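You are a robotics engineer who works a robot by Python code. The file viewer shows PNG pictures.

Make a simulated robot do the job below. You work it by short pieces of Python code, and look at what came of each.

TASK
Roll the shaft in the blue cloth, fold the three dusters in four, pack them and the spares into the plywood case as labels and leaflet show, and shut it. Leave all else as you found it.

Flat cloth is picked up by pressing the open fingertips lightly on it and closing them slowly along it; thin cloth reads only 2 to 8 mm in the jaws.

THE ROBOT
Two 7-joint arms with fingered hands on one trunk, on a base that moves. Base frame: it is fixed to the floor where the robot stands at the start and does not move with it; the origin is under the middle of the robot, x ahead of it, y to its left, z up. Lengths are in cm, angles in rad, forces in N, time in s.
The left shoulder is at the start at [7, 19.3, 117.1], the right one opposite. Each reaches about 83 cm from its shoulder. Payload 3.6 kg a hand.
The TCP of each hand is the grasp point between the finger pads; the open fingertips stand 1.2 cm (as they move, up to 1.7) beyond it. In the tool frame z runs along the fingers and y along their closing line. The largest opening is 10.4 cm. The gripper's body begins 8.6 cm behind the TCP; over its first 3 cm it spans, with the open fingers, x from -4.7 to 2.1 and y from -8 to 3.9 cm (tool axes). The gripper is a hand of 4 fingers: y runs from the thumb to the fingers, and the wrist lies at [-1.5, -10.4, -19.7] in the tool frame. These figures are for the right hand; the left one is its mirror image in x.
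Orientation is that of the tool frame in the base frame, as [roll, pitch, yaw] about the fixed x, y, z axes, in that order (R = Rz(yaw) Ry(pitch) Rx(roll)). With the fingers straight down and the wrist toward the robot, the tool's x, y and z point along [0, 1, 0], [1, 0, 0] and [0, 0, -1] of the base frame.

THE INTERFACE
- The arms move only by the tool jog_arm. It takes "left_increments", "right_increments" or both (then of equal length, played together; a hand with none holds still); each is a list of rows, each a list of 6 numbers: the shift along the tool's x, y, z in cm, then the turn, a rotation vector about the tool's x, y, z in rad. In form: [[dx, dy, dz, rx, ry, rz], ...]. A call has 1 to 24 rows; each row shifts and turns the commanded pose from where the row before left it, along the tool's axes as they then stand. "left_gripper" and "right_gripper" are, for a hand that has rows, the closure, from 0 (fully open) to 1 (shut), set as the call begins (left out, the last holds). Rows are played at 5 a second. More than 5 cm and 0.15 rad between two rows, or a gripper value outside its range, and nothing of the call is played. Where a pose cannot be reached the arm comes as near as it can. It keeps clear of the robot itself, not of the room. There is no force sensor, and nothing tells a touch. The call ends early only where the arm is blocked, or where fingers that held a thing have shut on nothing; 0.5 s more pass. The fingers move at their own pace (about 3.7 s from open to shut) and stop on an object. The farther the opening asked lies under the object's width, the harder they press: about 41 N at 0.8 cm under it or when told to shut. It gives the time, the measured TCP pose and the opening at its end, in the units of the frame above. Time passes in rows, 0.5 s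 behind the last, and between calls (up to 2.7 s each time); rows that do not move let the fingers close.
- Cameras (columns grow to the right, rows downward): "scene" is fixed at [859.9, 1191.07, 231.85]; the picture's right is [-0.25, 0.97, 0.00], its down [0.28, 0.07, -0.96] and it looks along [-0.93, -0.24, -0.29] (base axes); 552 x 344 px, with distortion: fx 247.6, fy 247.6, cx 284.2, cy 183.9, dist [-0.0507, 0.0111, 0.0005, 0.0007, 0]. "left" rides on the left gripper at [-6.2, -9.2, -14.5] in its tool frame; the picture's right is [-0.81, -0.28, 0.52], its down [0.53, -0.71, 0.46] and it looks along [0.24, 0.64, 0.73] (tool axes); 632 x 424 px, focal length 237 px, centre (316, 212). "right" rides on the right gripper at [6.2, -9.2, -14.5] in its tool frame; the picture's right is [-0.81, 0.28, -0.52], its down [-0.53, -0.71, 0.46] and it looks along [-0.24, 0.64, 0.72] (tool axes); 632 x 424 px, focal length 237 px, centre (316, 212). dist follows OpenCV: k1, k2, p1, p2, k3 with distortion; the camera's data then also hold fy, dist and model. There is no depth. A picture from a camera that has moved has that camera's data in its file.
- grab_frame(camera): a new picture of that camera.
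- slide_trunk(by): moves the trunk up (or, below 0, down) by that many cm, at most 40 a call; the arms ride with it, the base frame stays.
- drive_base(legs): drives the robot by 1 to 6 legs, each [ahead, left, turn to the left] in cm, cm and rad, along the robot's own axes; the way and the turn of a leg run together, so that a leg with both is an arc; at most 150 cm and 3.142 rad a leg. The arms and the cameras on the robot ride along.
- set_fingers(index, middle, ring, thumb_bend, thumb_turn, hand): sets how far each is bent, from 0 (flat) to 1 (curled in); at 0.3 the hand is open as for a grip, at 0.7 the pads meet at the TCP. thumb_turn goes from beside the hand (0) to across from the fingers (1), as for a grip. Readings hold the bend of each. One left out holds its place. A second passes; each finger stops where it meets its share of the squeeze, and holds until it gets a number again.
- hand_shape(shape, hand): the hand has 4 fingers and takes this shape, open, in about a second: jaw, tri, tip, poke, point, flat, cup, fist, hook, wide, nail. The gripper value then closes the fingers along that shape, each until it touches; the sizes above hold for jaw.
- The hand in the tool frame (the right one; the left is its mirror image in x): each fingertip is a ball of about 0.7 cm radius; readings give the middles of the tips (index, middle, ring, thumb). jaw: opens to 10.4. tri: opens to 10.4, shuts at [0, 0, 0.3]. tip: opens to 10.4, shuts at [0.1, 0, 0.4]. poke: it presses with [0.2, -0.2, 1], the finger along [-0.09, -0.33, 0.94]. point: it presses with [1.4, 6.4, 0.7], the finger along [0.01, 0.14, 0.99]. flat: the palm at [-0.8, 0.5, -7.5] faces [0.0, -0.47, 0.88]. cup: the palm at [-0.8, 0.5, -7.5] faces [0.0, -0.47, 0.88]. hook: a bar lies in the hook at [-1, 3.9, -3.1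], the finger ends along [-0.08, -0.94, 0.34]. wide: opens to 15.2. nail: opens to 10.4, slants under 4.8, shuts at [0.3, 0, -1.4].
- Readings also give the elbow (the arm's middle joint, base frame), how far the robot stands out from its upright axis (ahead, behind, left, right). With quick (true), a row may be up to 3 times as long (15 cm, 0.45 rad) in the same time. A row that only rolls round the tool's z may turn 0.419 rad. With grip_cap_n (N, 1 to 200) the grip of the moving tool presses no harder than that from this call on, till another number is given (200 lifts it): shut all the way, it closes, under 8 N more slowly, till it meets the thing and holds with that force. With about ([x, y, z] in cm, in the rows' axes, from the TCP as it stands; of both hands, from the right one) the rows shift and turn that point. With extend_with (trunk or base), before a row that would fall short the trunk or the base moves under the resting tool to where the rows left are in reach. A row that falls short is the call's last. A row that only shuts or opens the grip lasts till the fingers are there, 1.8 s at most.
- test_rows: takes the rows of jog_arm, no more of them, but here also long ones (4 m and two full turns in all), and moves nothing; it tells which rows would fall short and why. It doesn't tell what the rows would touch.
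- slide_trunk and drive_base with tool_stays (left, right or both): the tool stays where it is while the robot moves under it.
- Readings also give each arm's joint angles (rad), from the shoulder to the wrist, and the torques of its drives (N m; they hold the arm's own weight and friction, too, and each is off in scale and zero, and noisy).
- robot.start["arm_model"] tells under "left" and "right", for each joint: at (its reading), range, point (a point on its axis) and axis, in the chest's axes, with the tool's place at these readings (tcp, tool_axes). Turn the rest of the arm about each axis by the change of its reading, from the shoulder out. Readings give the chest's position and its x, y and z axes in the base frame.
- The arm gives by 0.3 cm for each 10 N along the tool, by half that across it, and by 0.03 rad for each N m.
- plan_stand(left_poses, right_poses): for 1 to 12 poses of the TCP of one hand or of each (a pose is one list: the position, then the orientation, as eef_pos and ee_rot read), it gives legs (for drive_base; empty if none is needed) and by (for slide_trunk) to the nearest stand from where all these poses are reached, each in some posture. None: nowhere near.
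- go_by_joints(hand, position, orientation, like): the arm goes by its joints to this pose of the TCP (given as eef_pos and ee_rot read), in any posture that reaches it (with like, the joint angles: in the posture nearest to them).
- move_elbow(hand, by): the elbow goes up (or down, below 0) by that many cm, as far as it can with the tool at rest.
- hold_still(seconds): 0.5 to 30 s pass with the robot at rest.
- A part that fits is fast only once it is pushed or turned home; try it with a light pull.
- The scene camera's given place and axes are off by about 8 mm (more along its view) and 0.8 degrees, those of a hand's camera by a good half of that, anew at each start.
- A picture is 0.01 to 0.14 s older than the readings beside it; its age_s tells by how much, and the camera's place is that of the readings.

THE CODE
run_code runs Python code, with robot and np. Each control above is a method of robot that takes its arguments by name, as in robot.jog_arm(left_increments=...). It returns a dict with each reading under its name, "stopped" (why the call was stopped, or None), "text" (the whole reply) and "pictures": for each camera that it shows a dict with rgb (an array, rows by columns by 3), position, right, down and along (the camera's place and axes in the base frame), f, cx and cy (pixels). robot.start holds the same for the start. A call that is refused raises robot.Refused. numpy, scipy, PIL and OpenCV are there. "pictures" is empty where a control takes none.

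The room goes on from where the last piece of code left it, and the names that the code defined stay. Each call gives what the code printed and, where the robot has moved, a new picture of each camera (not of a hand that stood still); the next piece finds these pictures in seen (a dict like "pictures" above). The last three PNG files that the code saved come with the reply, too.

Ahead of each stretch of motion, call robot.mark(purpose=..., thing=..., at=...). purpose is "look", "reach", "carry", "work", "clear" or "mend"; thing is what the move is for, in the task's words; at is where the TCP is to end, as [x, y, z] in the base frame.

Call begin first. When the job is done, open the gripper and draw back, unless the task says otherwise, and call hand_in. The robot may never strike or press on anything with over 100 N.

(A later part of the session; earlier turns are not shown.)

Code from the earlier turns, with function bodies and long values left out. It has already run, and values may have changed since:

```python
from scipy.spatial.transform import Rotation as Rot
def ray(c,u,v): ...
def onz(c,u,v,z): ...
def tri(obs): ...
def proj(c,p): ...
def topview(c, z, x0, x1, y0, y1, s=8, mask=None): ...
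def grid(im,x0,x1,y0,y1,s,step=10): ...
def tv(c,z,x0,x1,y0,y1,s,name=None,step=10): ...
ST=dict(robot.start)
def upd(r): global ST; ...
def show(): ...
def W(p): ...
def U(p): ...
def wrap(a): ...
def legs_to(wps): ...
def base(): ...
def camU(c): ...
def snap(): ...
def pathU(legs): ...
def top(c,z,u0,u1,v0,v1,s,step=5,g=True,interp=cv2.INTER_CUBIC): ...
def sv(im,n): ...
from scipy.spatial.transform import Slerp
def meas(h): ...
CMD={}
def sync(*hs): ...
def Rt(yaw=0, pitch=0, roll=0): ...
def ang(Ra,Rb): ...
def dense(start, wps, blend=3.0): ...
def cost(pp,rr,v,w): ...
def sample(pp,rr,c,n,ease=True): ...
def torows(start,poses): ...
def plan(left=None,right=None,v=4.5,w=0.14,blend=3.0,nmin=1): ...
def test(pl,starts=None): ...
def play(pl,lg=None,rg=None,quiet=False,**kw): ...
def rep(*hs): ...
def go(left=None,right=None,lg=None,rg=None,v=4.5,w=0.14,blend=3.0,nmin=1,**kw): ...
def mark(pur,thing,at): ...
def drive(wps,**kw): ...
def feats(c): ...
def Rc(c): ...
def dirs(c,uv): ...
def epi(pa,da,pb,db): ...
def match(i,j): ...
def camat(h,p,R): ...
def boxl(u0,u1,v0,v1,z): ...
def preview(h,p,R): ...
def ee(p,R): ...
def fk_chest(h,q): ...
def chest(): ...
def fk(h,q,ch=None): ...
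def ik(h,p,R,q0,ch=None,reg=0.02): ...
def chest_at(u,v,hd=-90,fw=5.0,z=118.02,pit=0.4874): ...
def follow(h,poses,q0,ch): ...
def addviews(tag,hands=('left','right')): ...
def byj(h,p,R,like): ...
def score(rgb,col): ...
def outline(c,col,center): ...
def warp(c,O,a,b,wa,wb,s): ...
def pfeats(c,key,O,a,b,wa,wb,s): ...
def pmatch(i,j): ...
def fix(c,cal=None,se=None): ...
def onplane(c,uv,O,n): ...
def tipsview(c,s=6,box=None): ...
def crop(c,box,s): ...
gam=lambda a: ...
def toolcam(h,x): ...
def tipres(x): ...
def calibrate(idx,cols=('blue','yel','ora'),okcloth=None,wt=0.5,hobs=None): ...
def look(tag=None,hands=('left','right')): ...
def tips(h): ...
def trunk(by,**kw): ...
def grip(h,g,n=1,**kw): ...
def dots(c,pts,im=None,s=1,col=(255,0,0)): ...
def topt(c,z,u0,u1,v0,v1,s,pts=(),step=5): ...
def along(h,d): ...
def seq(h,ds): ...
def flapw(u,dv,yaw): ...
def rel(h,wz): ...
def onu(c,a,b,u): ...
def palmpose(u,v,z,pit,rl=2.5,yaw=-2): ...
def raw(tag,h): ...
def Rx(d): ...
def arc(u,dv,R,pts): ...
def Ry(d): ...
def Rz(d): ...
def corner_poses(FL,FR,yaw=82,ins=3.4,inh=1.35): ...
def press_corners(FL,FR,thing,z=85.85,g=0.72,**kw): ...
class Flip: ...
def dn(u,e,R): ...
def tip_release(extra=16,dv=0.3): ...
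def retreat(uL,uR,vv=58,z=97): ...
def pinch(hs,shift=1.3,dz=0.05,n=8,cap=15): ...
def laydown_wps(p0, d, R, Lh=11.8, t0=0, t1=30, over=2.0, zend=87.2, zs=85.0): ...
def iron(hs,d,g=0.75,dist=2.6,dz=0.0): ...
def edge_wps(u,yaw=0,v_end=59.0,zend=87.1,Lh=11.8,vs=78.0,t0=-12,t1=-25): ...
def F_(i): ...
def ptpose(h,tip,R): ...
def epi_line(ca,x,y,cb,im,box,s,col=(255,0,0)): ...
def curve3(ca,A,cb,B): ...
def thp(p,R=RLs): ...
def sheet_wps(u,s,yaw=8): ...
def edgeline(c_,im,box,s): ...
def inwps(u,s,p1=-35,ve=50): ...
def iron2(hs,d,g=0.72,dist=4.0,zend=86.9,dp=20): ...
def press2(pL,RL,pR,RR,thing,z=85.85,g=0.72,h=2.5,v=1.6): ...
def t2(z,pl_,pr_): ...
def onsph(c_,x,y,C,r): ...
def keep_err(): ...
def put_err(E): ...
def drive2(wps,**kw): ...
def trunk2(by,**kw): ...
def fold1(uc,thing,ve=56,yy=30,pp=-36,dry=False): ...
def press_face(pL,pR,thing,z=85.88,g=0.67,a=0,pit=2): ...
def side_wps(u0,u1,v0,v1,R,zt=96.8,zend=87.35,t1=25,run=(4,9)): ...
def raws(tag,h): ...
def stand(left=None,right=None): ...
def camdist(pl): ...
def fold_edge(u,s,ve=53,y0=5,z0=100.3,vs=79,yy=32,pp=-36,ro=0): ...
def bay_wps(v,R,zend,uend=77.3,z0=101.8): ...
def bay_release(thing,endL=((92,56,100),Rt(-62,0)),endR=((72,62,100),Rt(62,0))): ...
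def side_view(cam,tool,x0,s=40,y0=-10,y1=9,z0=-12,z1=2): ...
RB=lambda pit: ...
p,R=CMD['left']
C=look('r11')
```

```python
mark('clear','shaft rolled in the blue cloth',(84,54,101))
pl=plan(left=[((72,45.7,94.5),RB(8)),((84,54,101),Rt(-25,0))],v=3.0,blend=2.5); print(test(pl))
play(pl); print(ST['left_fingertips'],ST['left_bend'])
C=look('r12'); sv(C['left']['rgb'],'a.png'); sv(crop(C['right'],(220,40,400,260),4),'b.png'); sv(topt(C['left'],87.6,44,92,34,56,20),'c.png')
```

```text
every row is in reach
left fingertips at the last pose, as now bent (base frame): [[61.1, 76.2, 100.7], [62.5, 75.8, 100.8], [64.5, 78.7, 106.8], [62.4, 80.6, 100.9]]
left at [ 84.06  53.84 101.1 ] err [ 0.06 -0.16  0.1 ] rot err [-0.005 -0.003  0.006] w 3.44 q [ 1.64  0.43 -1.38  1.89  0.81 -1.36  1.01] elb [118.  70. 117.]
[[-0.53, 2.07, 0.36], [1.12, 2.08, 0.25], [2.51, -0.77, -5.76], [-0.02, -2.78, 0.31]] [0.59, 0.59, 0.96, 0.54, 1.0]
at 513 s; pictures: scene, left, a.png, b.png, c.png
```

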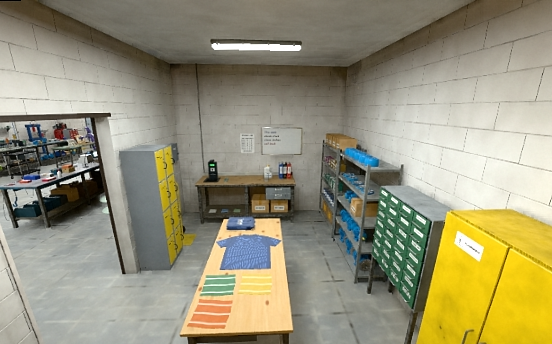

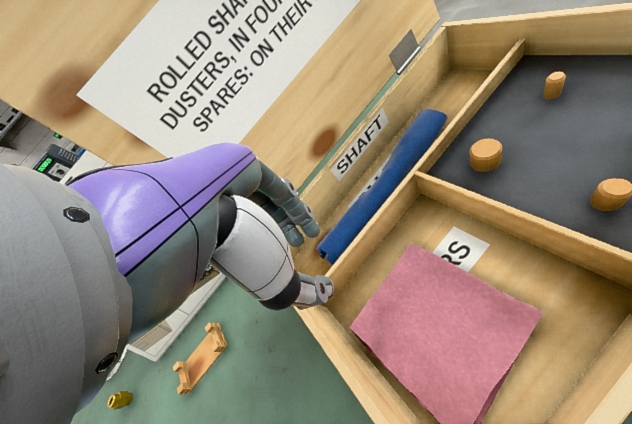

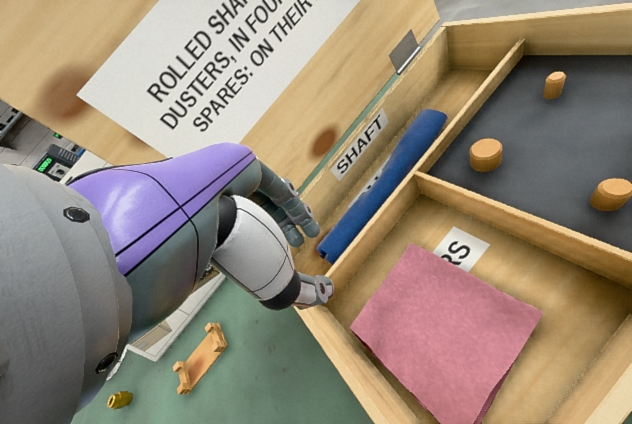

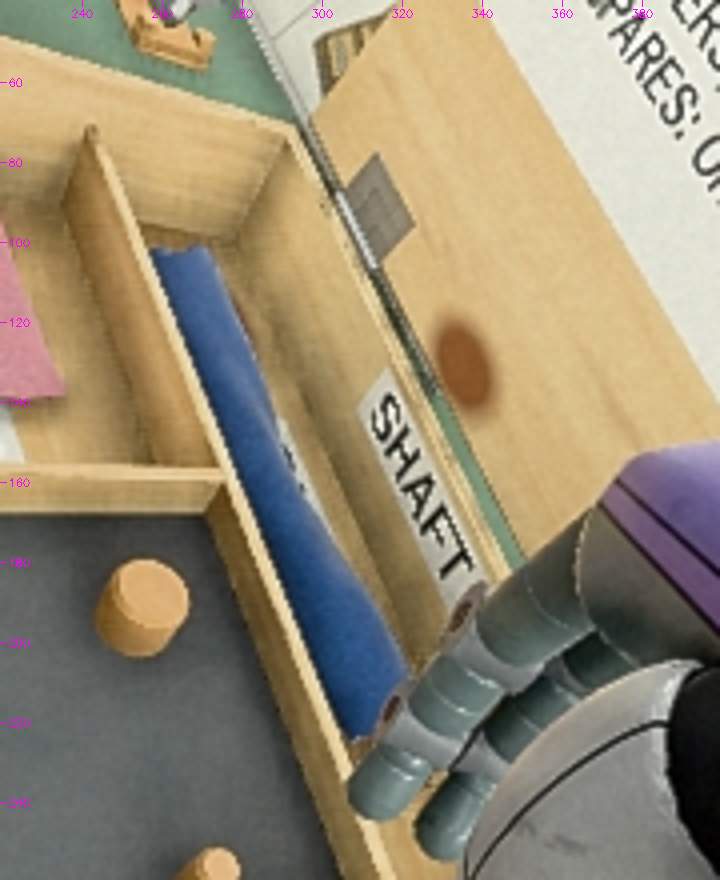

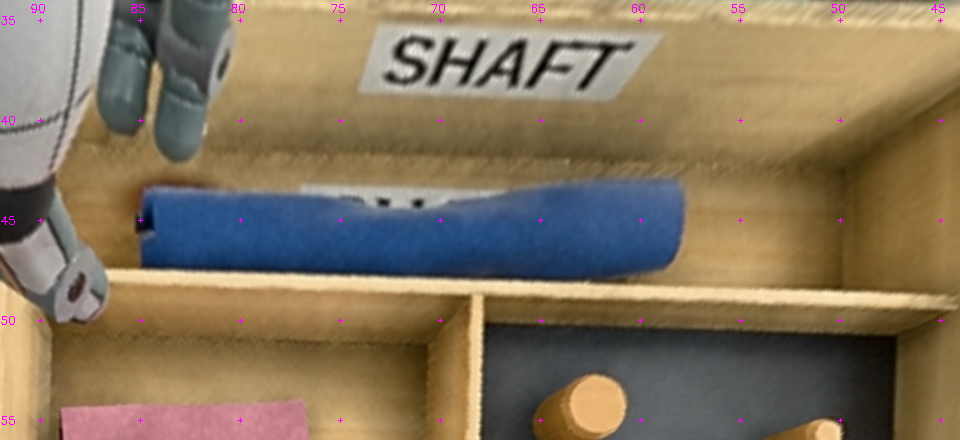

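```python
mark('reach','yellow duster',(132.5,58.5,86))
r=upd(robot.hand_shape(shape='jaw',hand='left'))
drive2([(123,103.3,-90)])
pl=plan(left=[((137.5,57.8,95),Rt(-82,0))],right=[((108,66,100),Rt(72,0)),((126.5,67.3,95),Rt(84,0))],v=4.0); t=test(pl); print(t,camdist(pl))
if t.startswith('every'):
    play(pl,lg=0.6,rg=0.6,grip_cap_n=15)
    C=look('s1'); sv(C['left']['rgb'],'a.png'); sv(C['right']['rgb'],'b.png')
    sv(np.hstack([topt(C[h],86,124,150,52,76,22) for h in ('left','right')]),'c.png')
```

```text
base [122.9 103.  -90.1]
left at [118.9   53.72 101.07] err [ 0.04 -0.22  0.07] rot err [-0.002 -0.005  0.005] w 9.68 q [ 1.64  0.42 -1.38  1.89  0.81 -1.36  1.01] elb [152.  70. 117.]
right at [ 85.12  60.07 103.28] err [0.27 0.11 0.24] rot err [-0.     0.003 -0.009] w 2.62 q [ 1.15  1.55 -0.85  1.81  1.92 -0.99 -0.65] elb [ 73.  95. 124.]
every row is in reach
left fingertips at the last pose, as now bent (base frame): [[105.7, 97.1, 94.9], [106.5, 95.6, 94.8], [107.2, 94.2, 95.2], [116.5, 102.0, 95.0]]
right fingertips at the last pose, as now bent (base frame): [[99.9, 105.7, 94.7], [100.3, 104.0, 94.7], [100.6, 102.4, 95.1], [95.9, 104.2, 94.8]] 29.236864381992923
left at [137.45  57.66  95.24] err [-0.05 -0.14  0.24] rot err [-0.002  0.001  0.004] w 4.15 q [ 1.51  0.98 -1.35  1.79  1.76 -1.   -0.78] elb [166.  80. 118.]
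right at [126.72  67.01  95.16] err [ 0.22 -0.29  0.16] rot err [ 0.005  0.005 -0.009] w 3.92 q [ 1.25  0.55 -1.16  2.08  1.16 -1.21 -0.12] elb [ 89.  76. 108.]
at 521 s; pictures: scene, right, left, a.png, b.png, c.png
```

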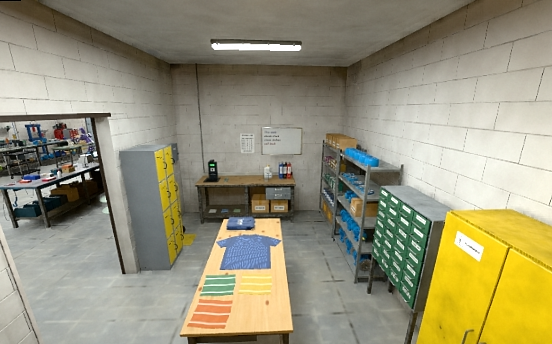

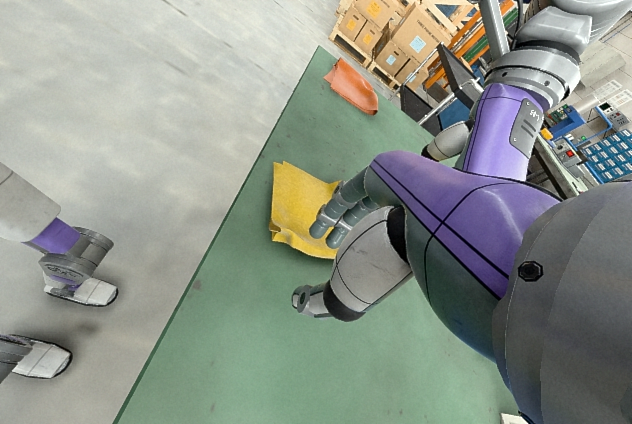

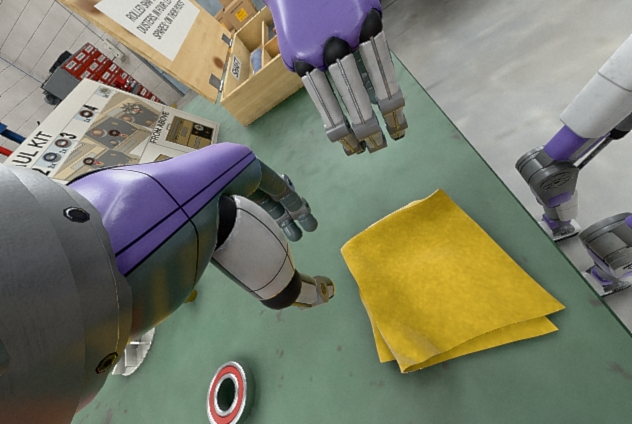

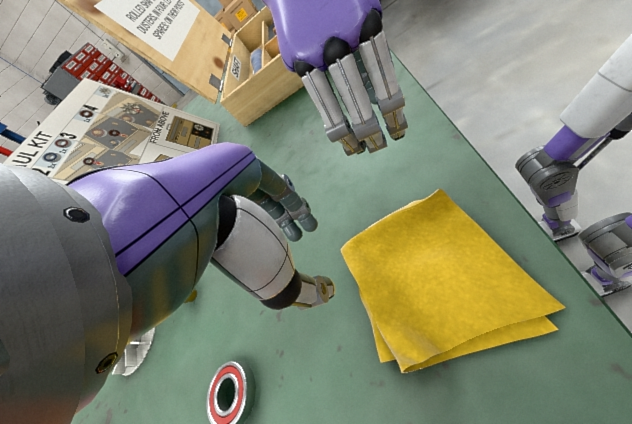

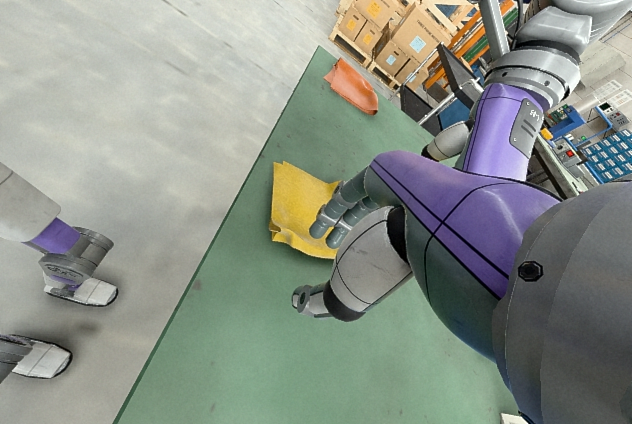

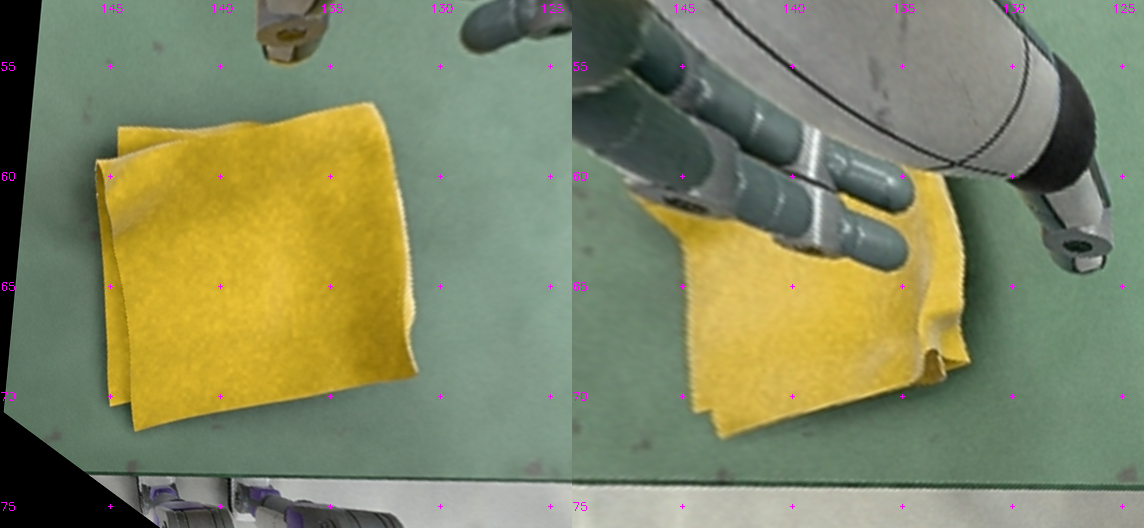

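```python
sv(crop(C['right'],(260,195,350,270),11),'a.png'); sv(crop(C['left'],(325,175,465,275),7),'b.png')
print(C['left']['position'],C['right']['position'])
```

```text
[145.78346709  65.36171118 109.5511417 ] [118.73689486  74.08304168 109.80719897]
at 521 s; pictures: a.png, b.png
```

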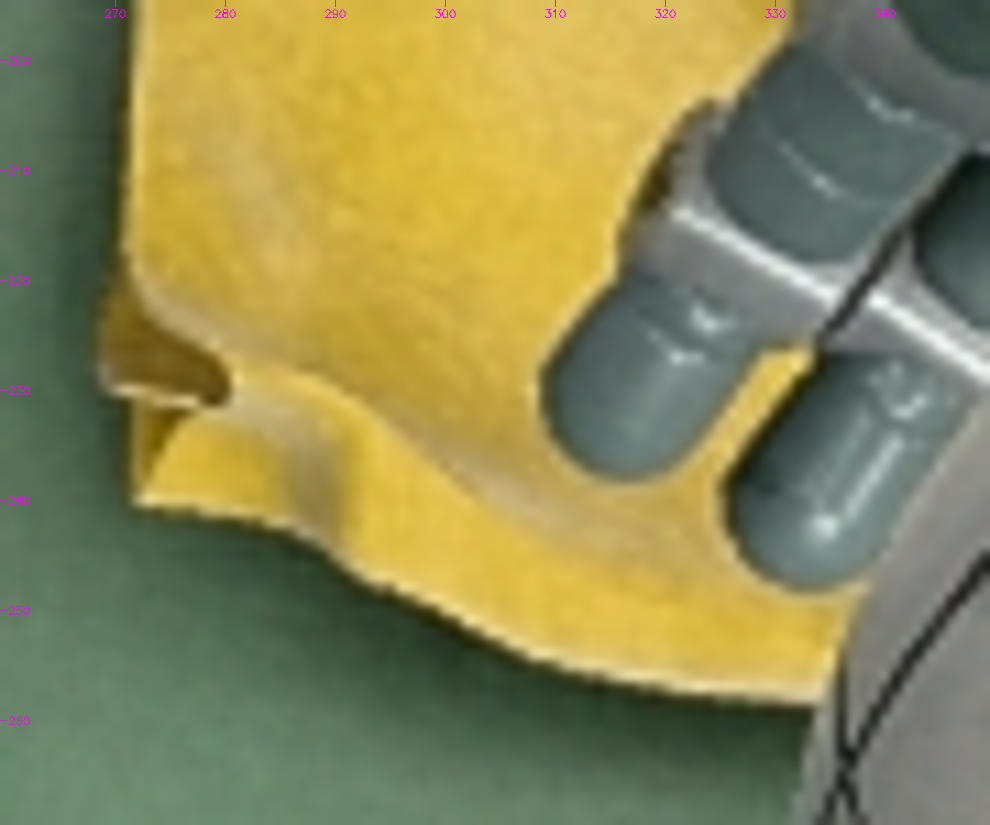

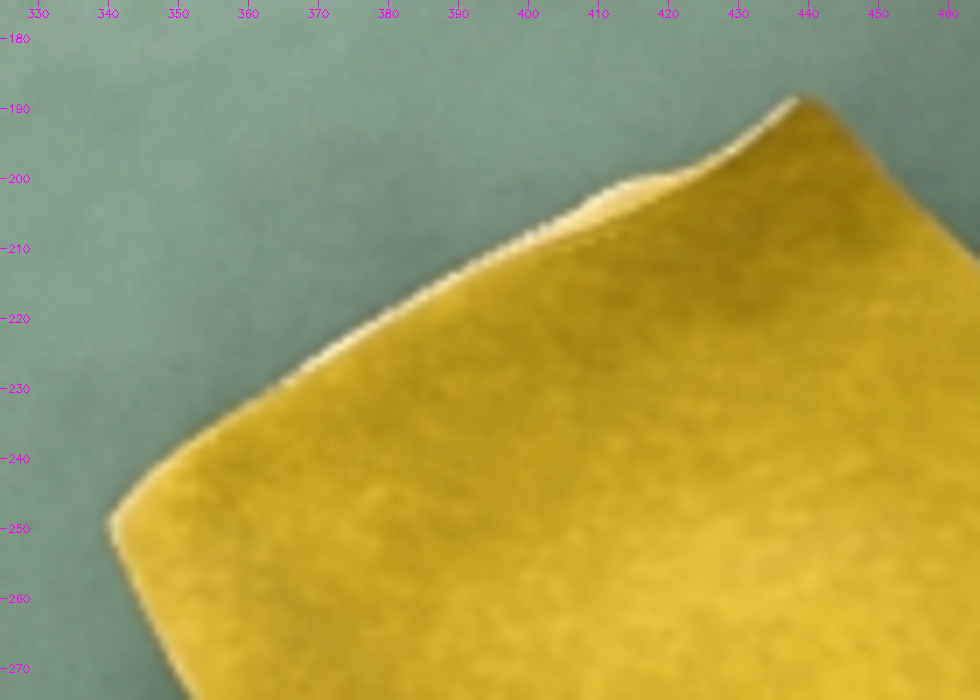

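```python
RLy,RRy=Rt(-86.5,-2),Rt(93.5,6)
mark('reach','yellow duster',(134.2,59.3,85.85))
pl=plan(left=[((134.2,59.35,89.8),RLy),((134.2,59.35,85.87),RLy)],right=[((133.4,67.6,90.3),RRy),((133.5,67.6,85.87),RRy)],v=2.0,blend=1.5); t=test(pl); print(t,camdist(pl))
if t.startswith('every'):
    play(pl,lg=0.65,rg=0.65); print(np.vstack([tips('left'),tips('right')]).round(2).tolist())
    C=look('s2'); sv(crop(C['left'],(230,130,530,400),3),'a.png'); sv(crop(C['right'],(150,130,450,400),3),'b.png')
```

```text
every row is in reach
left fingertips at the last pose, as now bent (base frame): [[104.9, 99.2, 85.6], [105.5, 97.6, 85.6], [106.1, 96.1, 86.0], [110.2, 100.8, 85.9]]
right fingertips at the last pose, as now bent (base frame): [[106.9, 108.8, 85.9], [107.5, 107.2, 85.9], [108.1, 105.6, 86.3], [101.9, 106.1, 85.4]] 21.27195627779293
left at [134.06  59.22  86.27] err [-0.14 -0.13  0.4 ] rot err [-0.004 -0.006  0.007] w 3.61 q [ 1.39  0.85 -1.44  1.7   1.63 -0.89 -0.83] elb [163.  78. 114.]
right at [133.64  67.31  86.45] err [ 0.14 -0.29  0.58] rot err [-0.002  0.003 -0.01 ] w 3.78 q [ 1.14  0.38 -1.28  1.77  1.17 -0.97 -0.46] elb [ 95.  76. 104.]
[[131.53, 59.69, 85.77], [131.69, 57.94, 85.75], [131.64, 56.29, 86.23], [136.75, 59.41, 85.99], [136.26, 68.03, 86.3], [136.34, 66.36, 86.34], [136.38, 64.58, 86.67], [131.11, 67.19, 85.85]]
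at 523 s; pictures: scene, right, left, a.png, b.png
```

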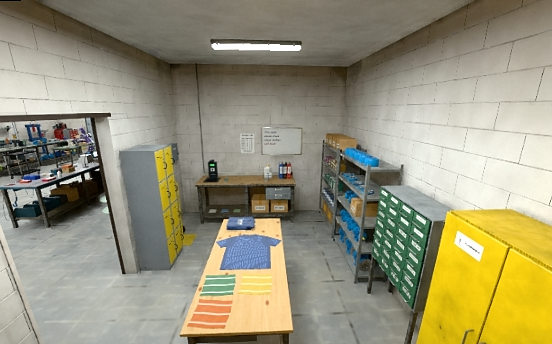

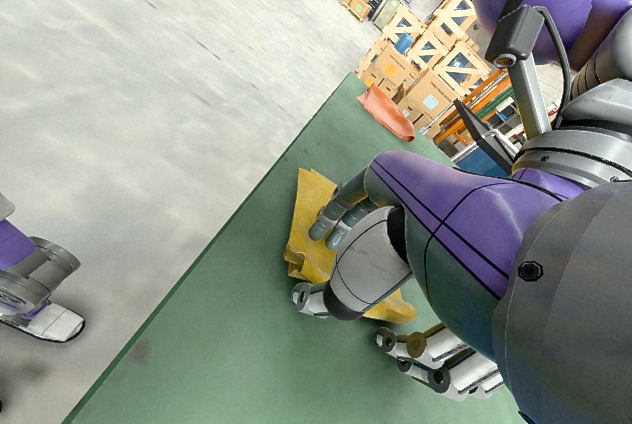

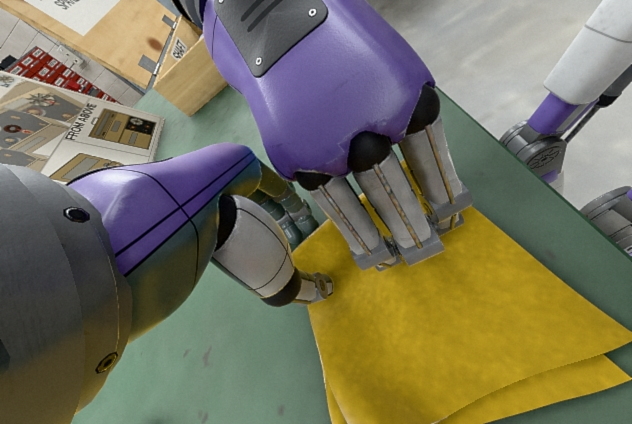

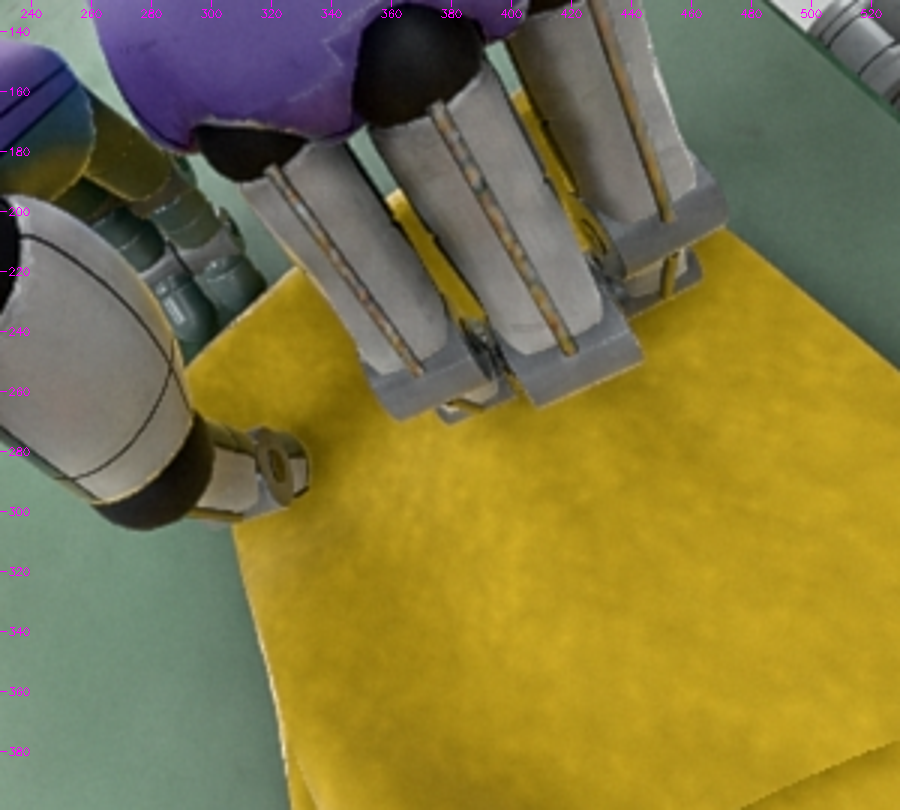

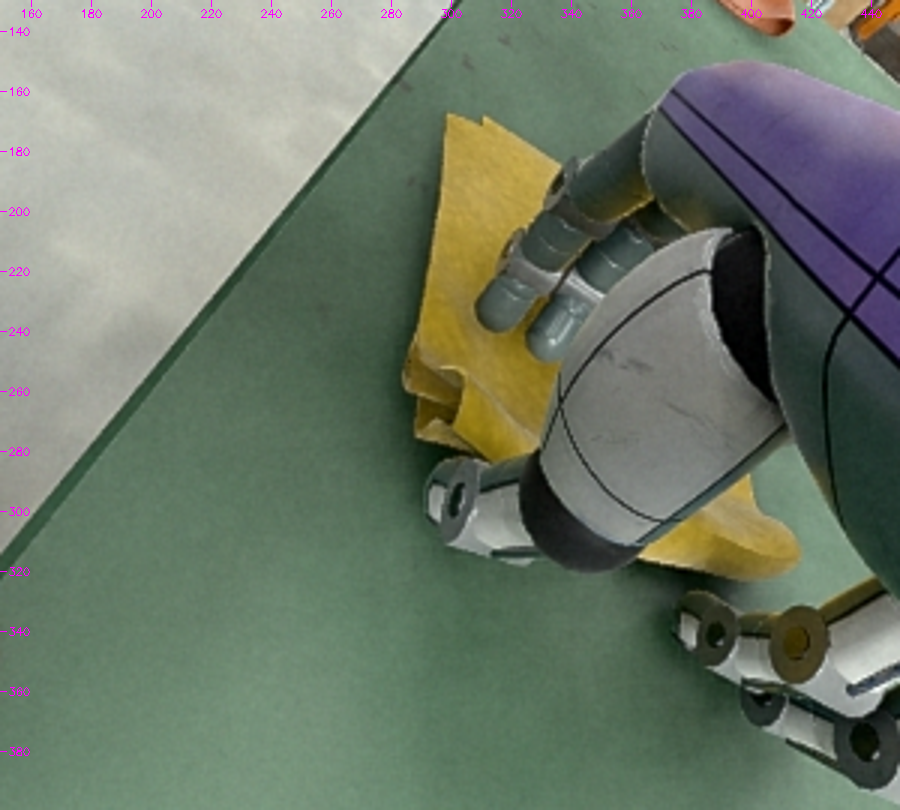

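```python
def pinch_edge(sgnL,sgnR,RL1,RR1,shift=1.2,dz=0.0,cap=15):
    ks=(0.5,1.5,2.7,3.9,5.1,6.3,6.5,6.5)
    pl={}
    for h,sg,R1 in (('left',sgnL,RL1),('right',sgnR,RR1)):
        p,R=CMD[h]; y=R[:,1].copy(); y[2]=0; y/=np.linalg.norm(y)
        sl=Slerp([0,1],Rot.from_matrix(np.array([R,R1])))
        pl[h]=[(p+sg*y*shift*min(1,k/6.5)-np.array([0,0,dz]),sl(min(1,(i+1)/3)).as_matrix()) for i,k in enumerate(ks)]
    play(pl,lg=1,rg=1,grip_cap_n=cap)
    for h in pl: print(h,ST[h+'_fingertips'])
mark('reach','yellow duster',(135.4,59.4,85.85))
pinch_edge(-1,+1,Rt(-86.5,-1),Rt(93.5,3),shift=1.2,dz=0.03)
C=look('s3'); sv(crop(C['left'],(230,130,530,400),3),'a.png'); sv(crop(C['right'],(220,140,450,370),4),'b.png')
```

```text
left at [135.17  59.29  86.36] err [-0.23 -0.13  0.52] rot err [-0.003 -0.007  0.008] w 0.23 q [ 1.38  0.88 -1.43  1.7   1.67 -0.89 -0.87] elb [164.  79. 114.]
right at [134.99  67.3   86.38] err [ 0.3  -0.38  0.54] rot err [-0.004 -0.003 -0.01 ] w 0.69 q [ 1.16  0.31 -1.3   1.74  1.12 -1.01 -0.4 ] elb [ 97.  76. 104.]
left [[-0.57, 0.56, 0.46], [1.12, 1.09, 0.38], [2.76, 0.03, 0.08], [0.01, -1.44, 0.41]]
right [[0.63, 0.75, 0.25], [-1.2, 0.44, 0.43], [-2.77, 0.14, -0.02], [-0.11, -1.5, 0.31]]
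at 526 s; pictures: scene, right, left, a.png, b.png
```

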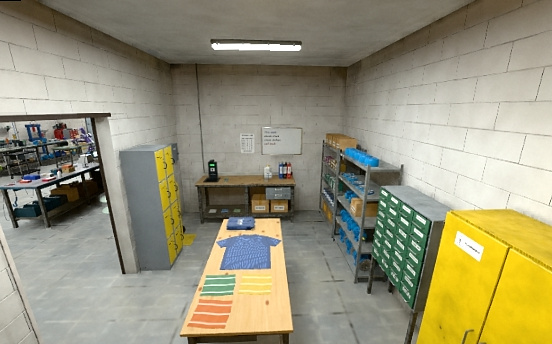

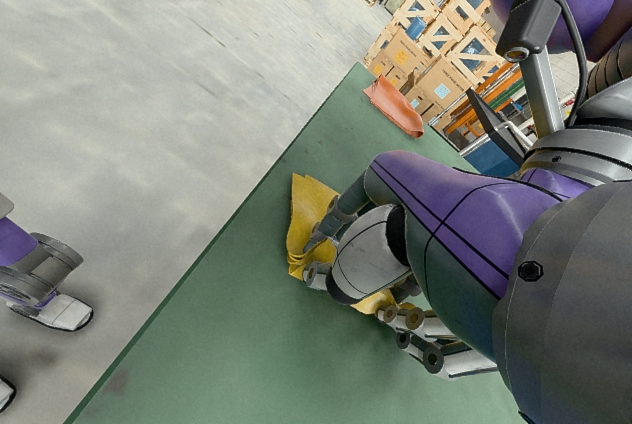

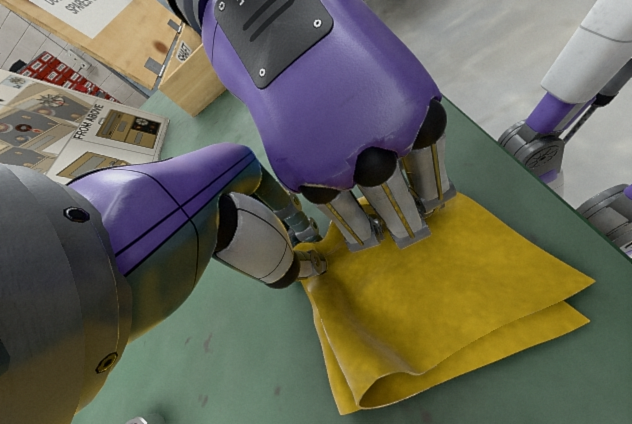

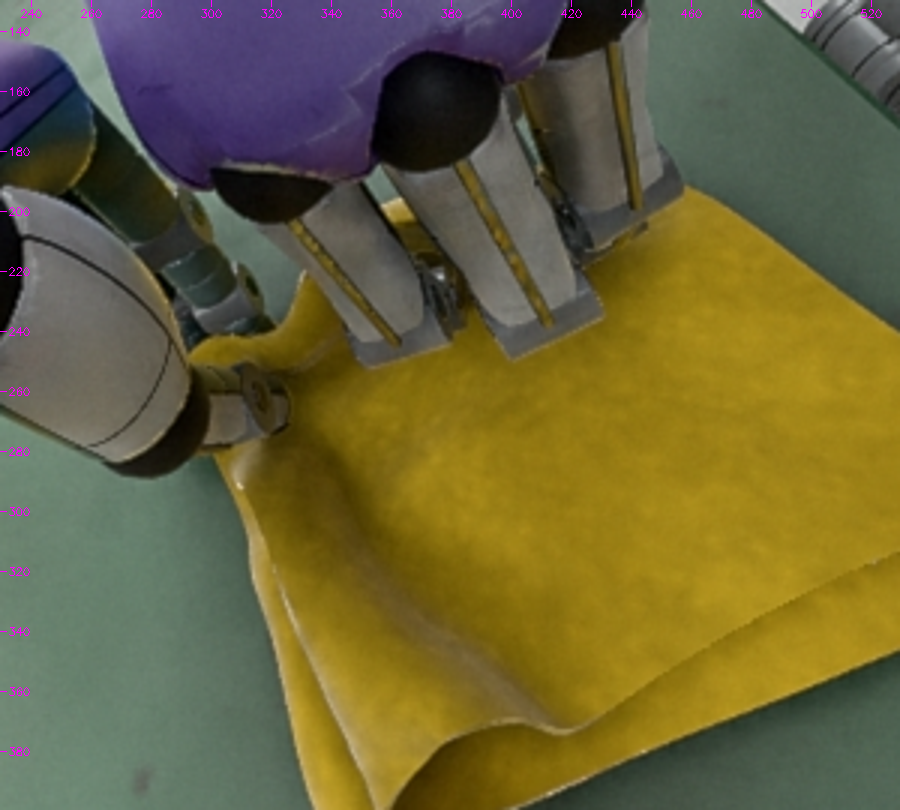

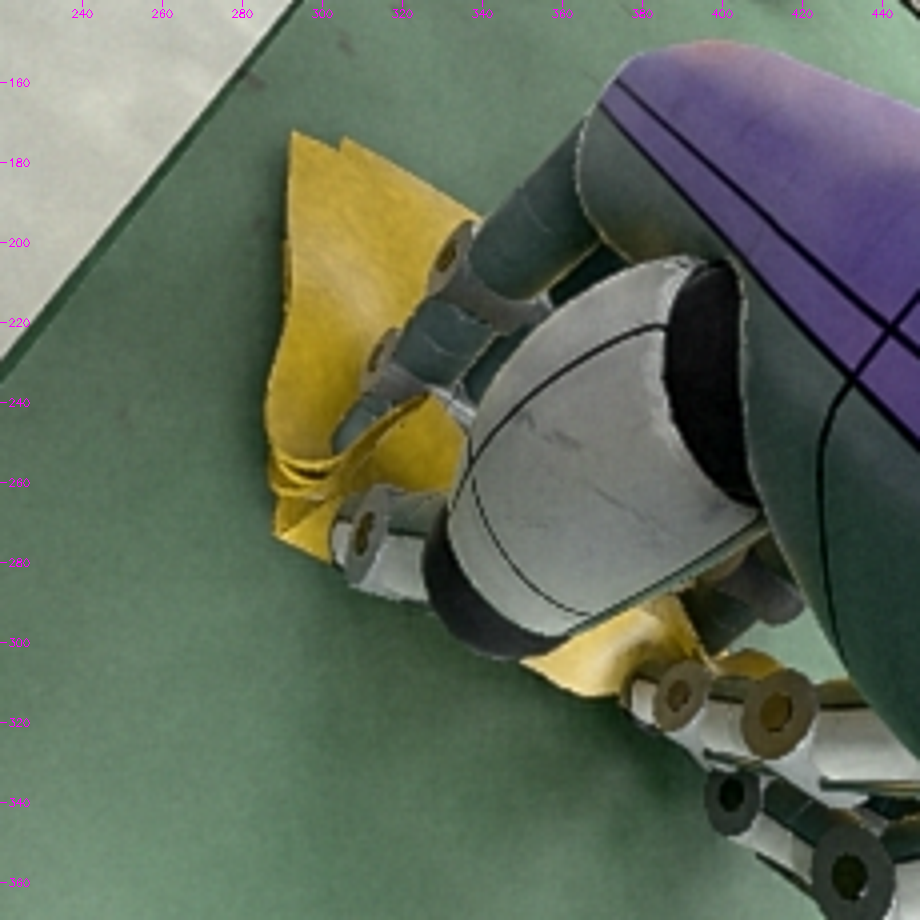

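```python
mark('carry','yellow duster',(77.3,55.6,89.5))
pL,pR=CMD['left'][0],CMD['right'][0]
pl=plan(left=[(pL+np.array([0.8,0,5]),Rt(-87,0)),((135.6,58.2,97.5),Rt(-89,0)),((133,55.6,101.8),Rt(-90,0))],right=[(pR+np.array([0.8,0,5]),Rt(93,2)),((135.2,66.45,97.5),Rt(91,0)),((132.6,63.85,101.8),Rt(90,0))],v=2.4); t=test(pl); print(t,camdist(pl))
if t.startswith('every'):
    play(pl); print(ST['left_fingertips'],ST['right_fingertips'])
    C=look('s4'); sv(crop(C['left'],(230,130,530,400),3),'a.png'); sv(crop(C['right'],(170,140,450,400),3.5),'b.png')
```

```text
every row is in reach
left fingertips at the last pose, as now bent (base frame): [[106.8, 96.2, 101.6], [107.2, 94.5, 101.6], [108.4, 93.1, 102.0], [108.4, 96.2, 101.7]]
right fingertips at the last pose, as now bent (base frame): [[105.4, 104.0, 101.6], [105.6, 102.5, 101.5], [105.9, 100.7, 101.9], [104.0, 102.9, 101.7]] 20.4347569307385
left at [132.92  55.51 101.97] err [-0.08 -0.09  0.17] rot err [ 0.    -0.006  0.005] w 0.01 q [ 1.65  0.81 -1.29  1.69  1.83 -1.2  -0.78] elb [163.  75. 119.]
right at [132.72  63.57 101.97] err [ 0.12 -0.28  0.17] rot err [-0.002  0.004 -0.008] w 0.34 q [ 1.44  0.31 -1.11  1.85  1.31 -1.33 -0.2 ] elb [ 96.  71. 112.]
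[[-0.75, 0.62, 0.47], [0.96, 0.65, 0.34], [2.74, 0.05, 0.01], [-0.18, -0.92, 0.27]] [[0.56, 0.7, 0.27], [-1.2, 0.44, 0.43], [-2.77, 0.14, -0.02], [0.05, -0.86, 0.18]]
at 529 s; pictures: scene, right, left, a.png, b.png
```

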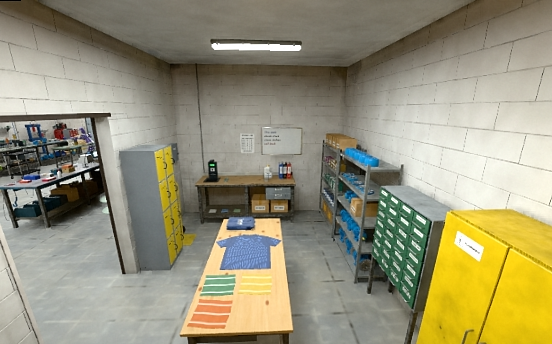

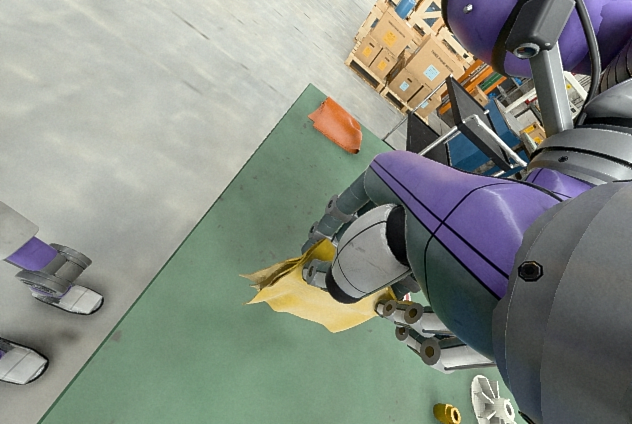

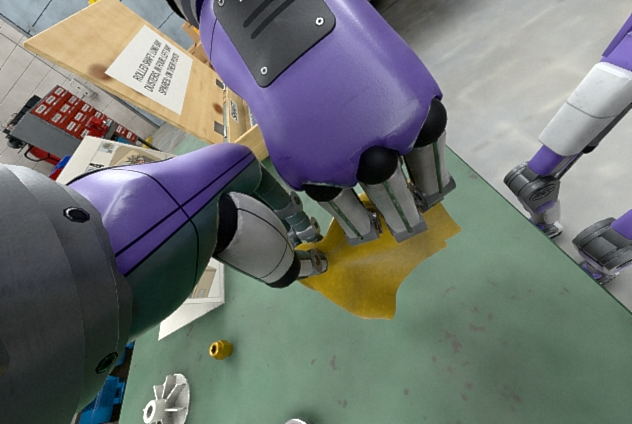

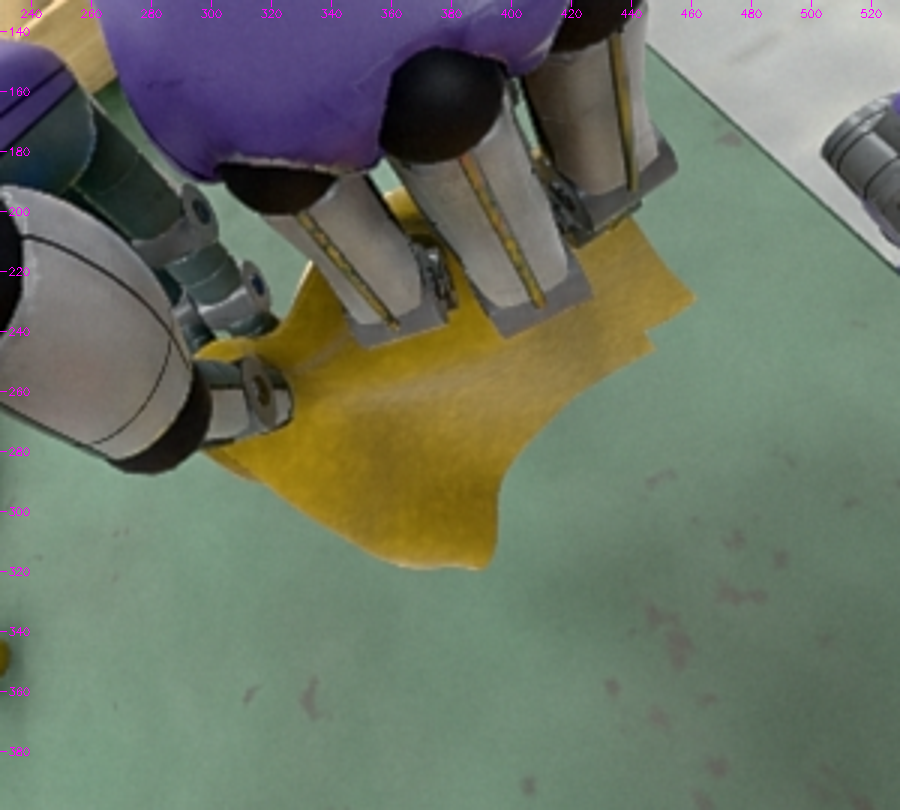

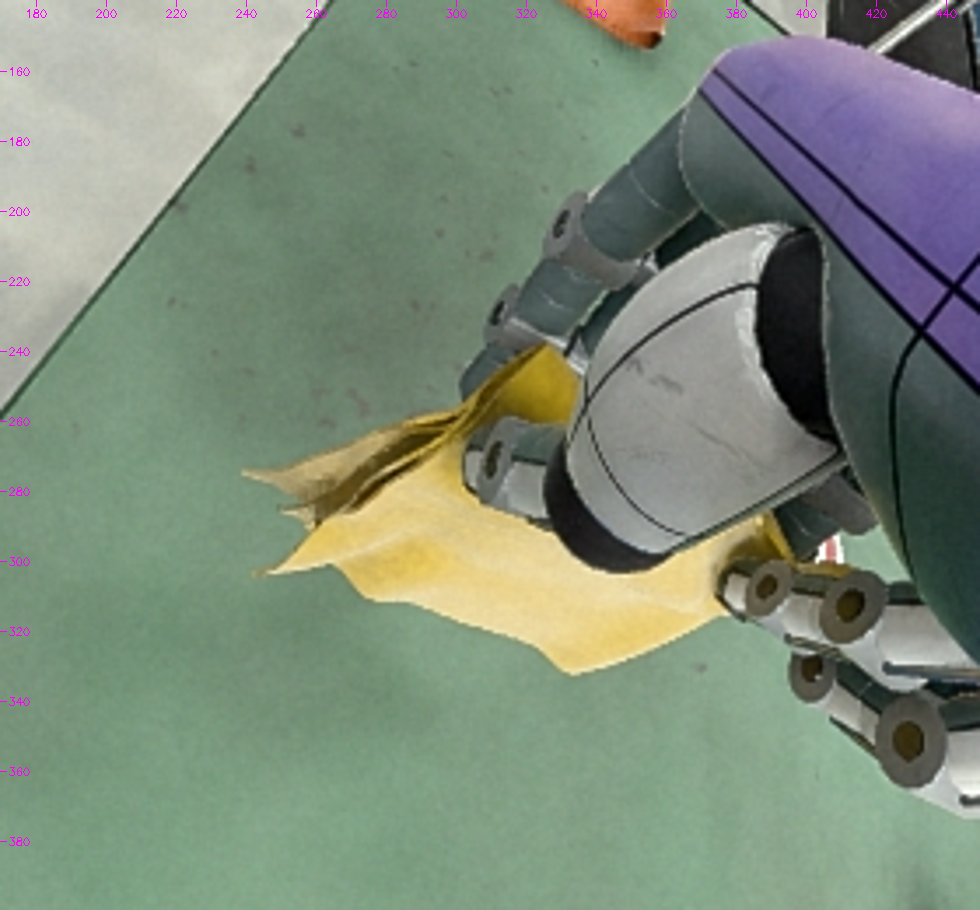

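```python
drive2([(88,103.3,-90)])
C=look('s5'); sv(C['left']['rgb'],'a.png'); sv(C['right']['rgb'],'b.png')
sv(np.hstack([topt(C[h],92.7,66,102,44,76,16,np.vstack([tips('left'),tips('right')])) for h in ('left','right')]),'c.png')
pl=plan(left=bay_wps(55.6,Rt(-90,0),89.0,uend=75.8),right=bay_wps(63.85,Rt(90,0),89.0,uend=75.5),v=2.4); print(test(pl),len(pl['left']))
```

```text
base [ 88.3 103.2 -90. ]
left at [ 98.33  55.71 101.95] err [-0.08 -0.09  0.17] rot err [ 0.    -0.006  0.005] w 0.01 q [ 1.65  0.81 -1.29  1.68  1.84 -1.2  -0.79] elb [128.  76. 119.]
right at [ 98.1   63.87 101.94] err [ 0.12 -0.28  0.17] rot err [-0.002  0.004 -0.008] w 0.34 q [ 1.44  0.31 -1.11  1.85  1.31 -1.33 -0.2 ] elb [ 62.  71. 112.]
every row is in reach
left fingertips at the last pose, as now bent (base frame): [[52.9, 77.6, 88.4], [53.4, 75.9, 88.6], [54.4, 74.5, 89.1], [54.4, 77.5, 89.1]]
right fingertips at the last pose, as now bent (base frame): [[51.2, 85.7, 89.2], [51.6, 84.0, 89.0], [51.6, 82.2, 89.3], [50.0, 84.6, 88.8]] 13
at 535 s; pictures: scene, right, left, a.png, b.png, c.png
```

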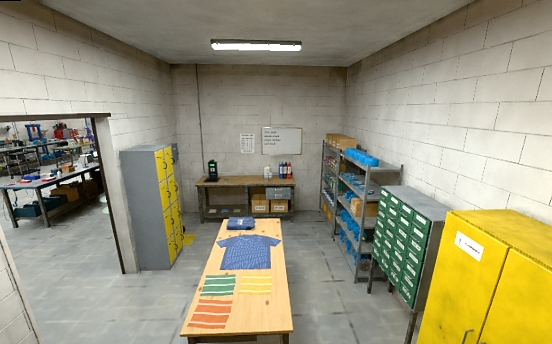

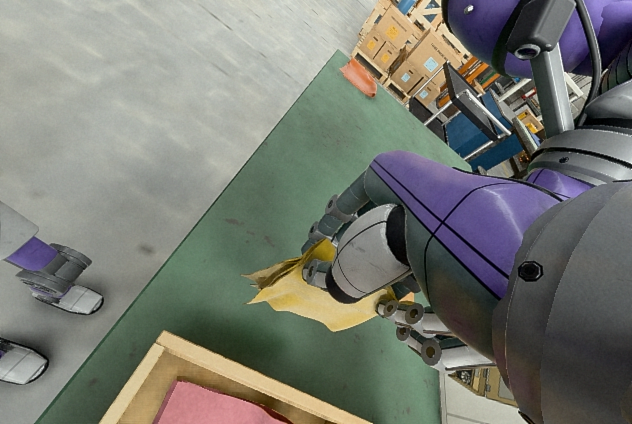

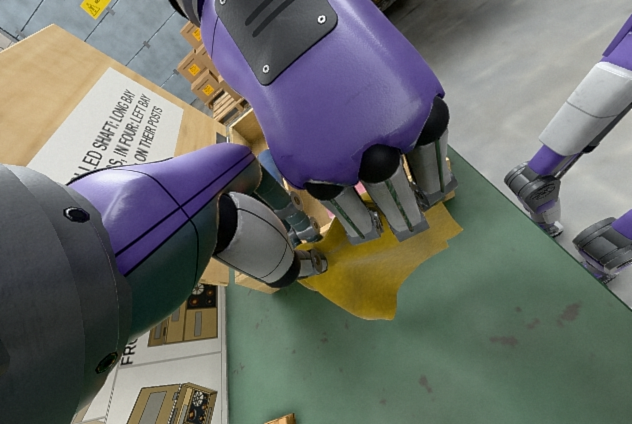

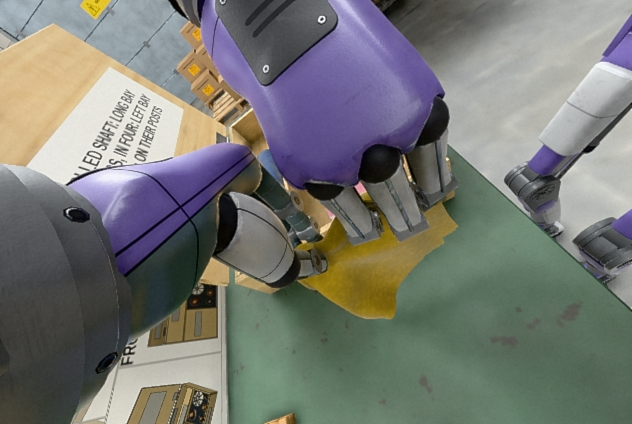

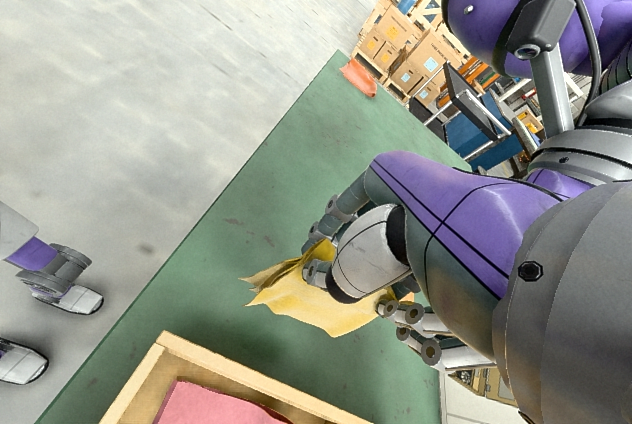

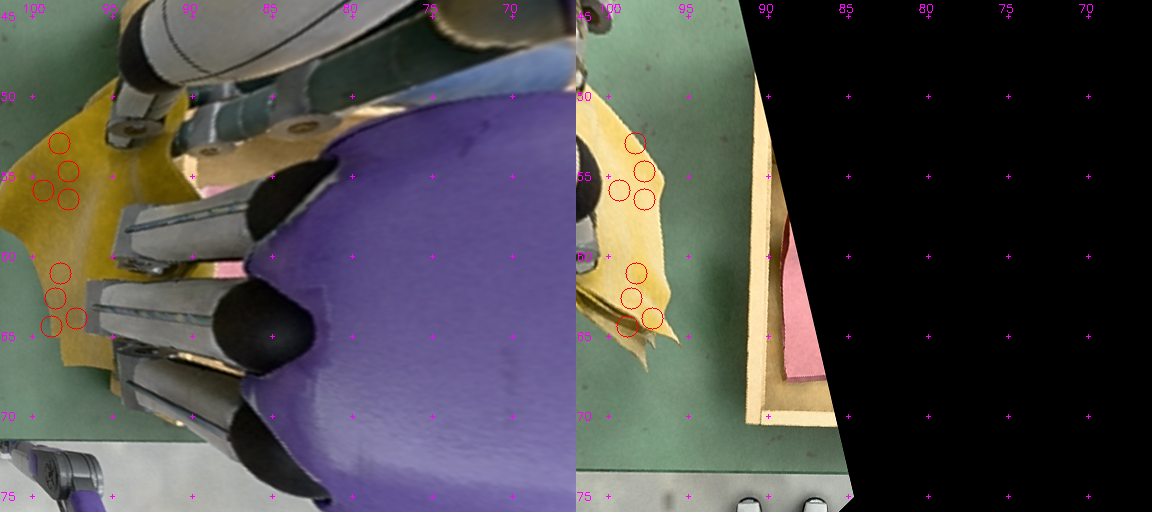

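```python
pl=plan(left=bay_wps(55.5,Rt(-90,0),89.0,uend=76.2),right=bay_wps(63.8,Rt(90,0),89.0,uend=76.0),v=2.4)
play(pl)
C=look('s6'); sv(C['left']['rgb'],'a.png'); sv(C['right']['rgb'],'b.png')
```

```text
left at [76.08 55.31 89.04] err [-0.12 -0.19  0.04] rot err [-0.005 -0.01   0.007] w 0.0 q [ 1.61 -0.01 -1.56  1.1   1.44 -1.15 -0.48] elb [104.  69. 116.]
right at [75.99 63.7  89.24] err [-0.01 -0.1   0.24] rot err [ 0.     0.007 -0.007] w 0.33 q [ 0.83  0.91 -0.76  1.78  1.84 -1.05 -1.2 ] elb [ 45.  87. 108.]
at 538 s; pictures: scene, right, left, a.png, b.png
```

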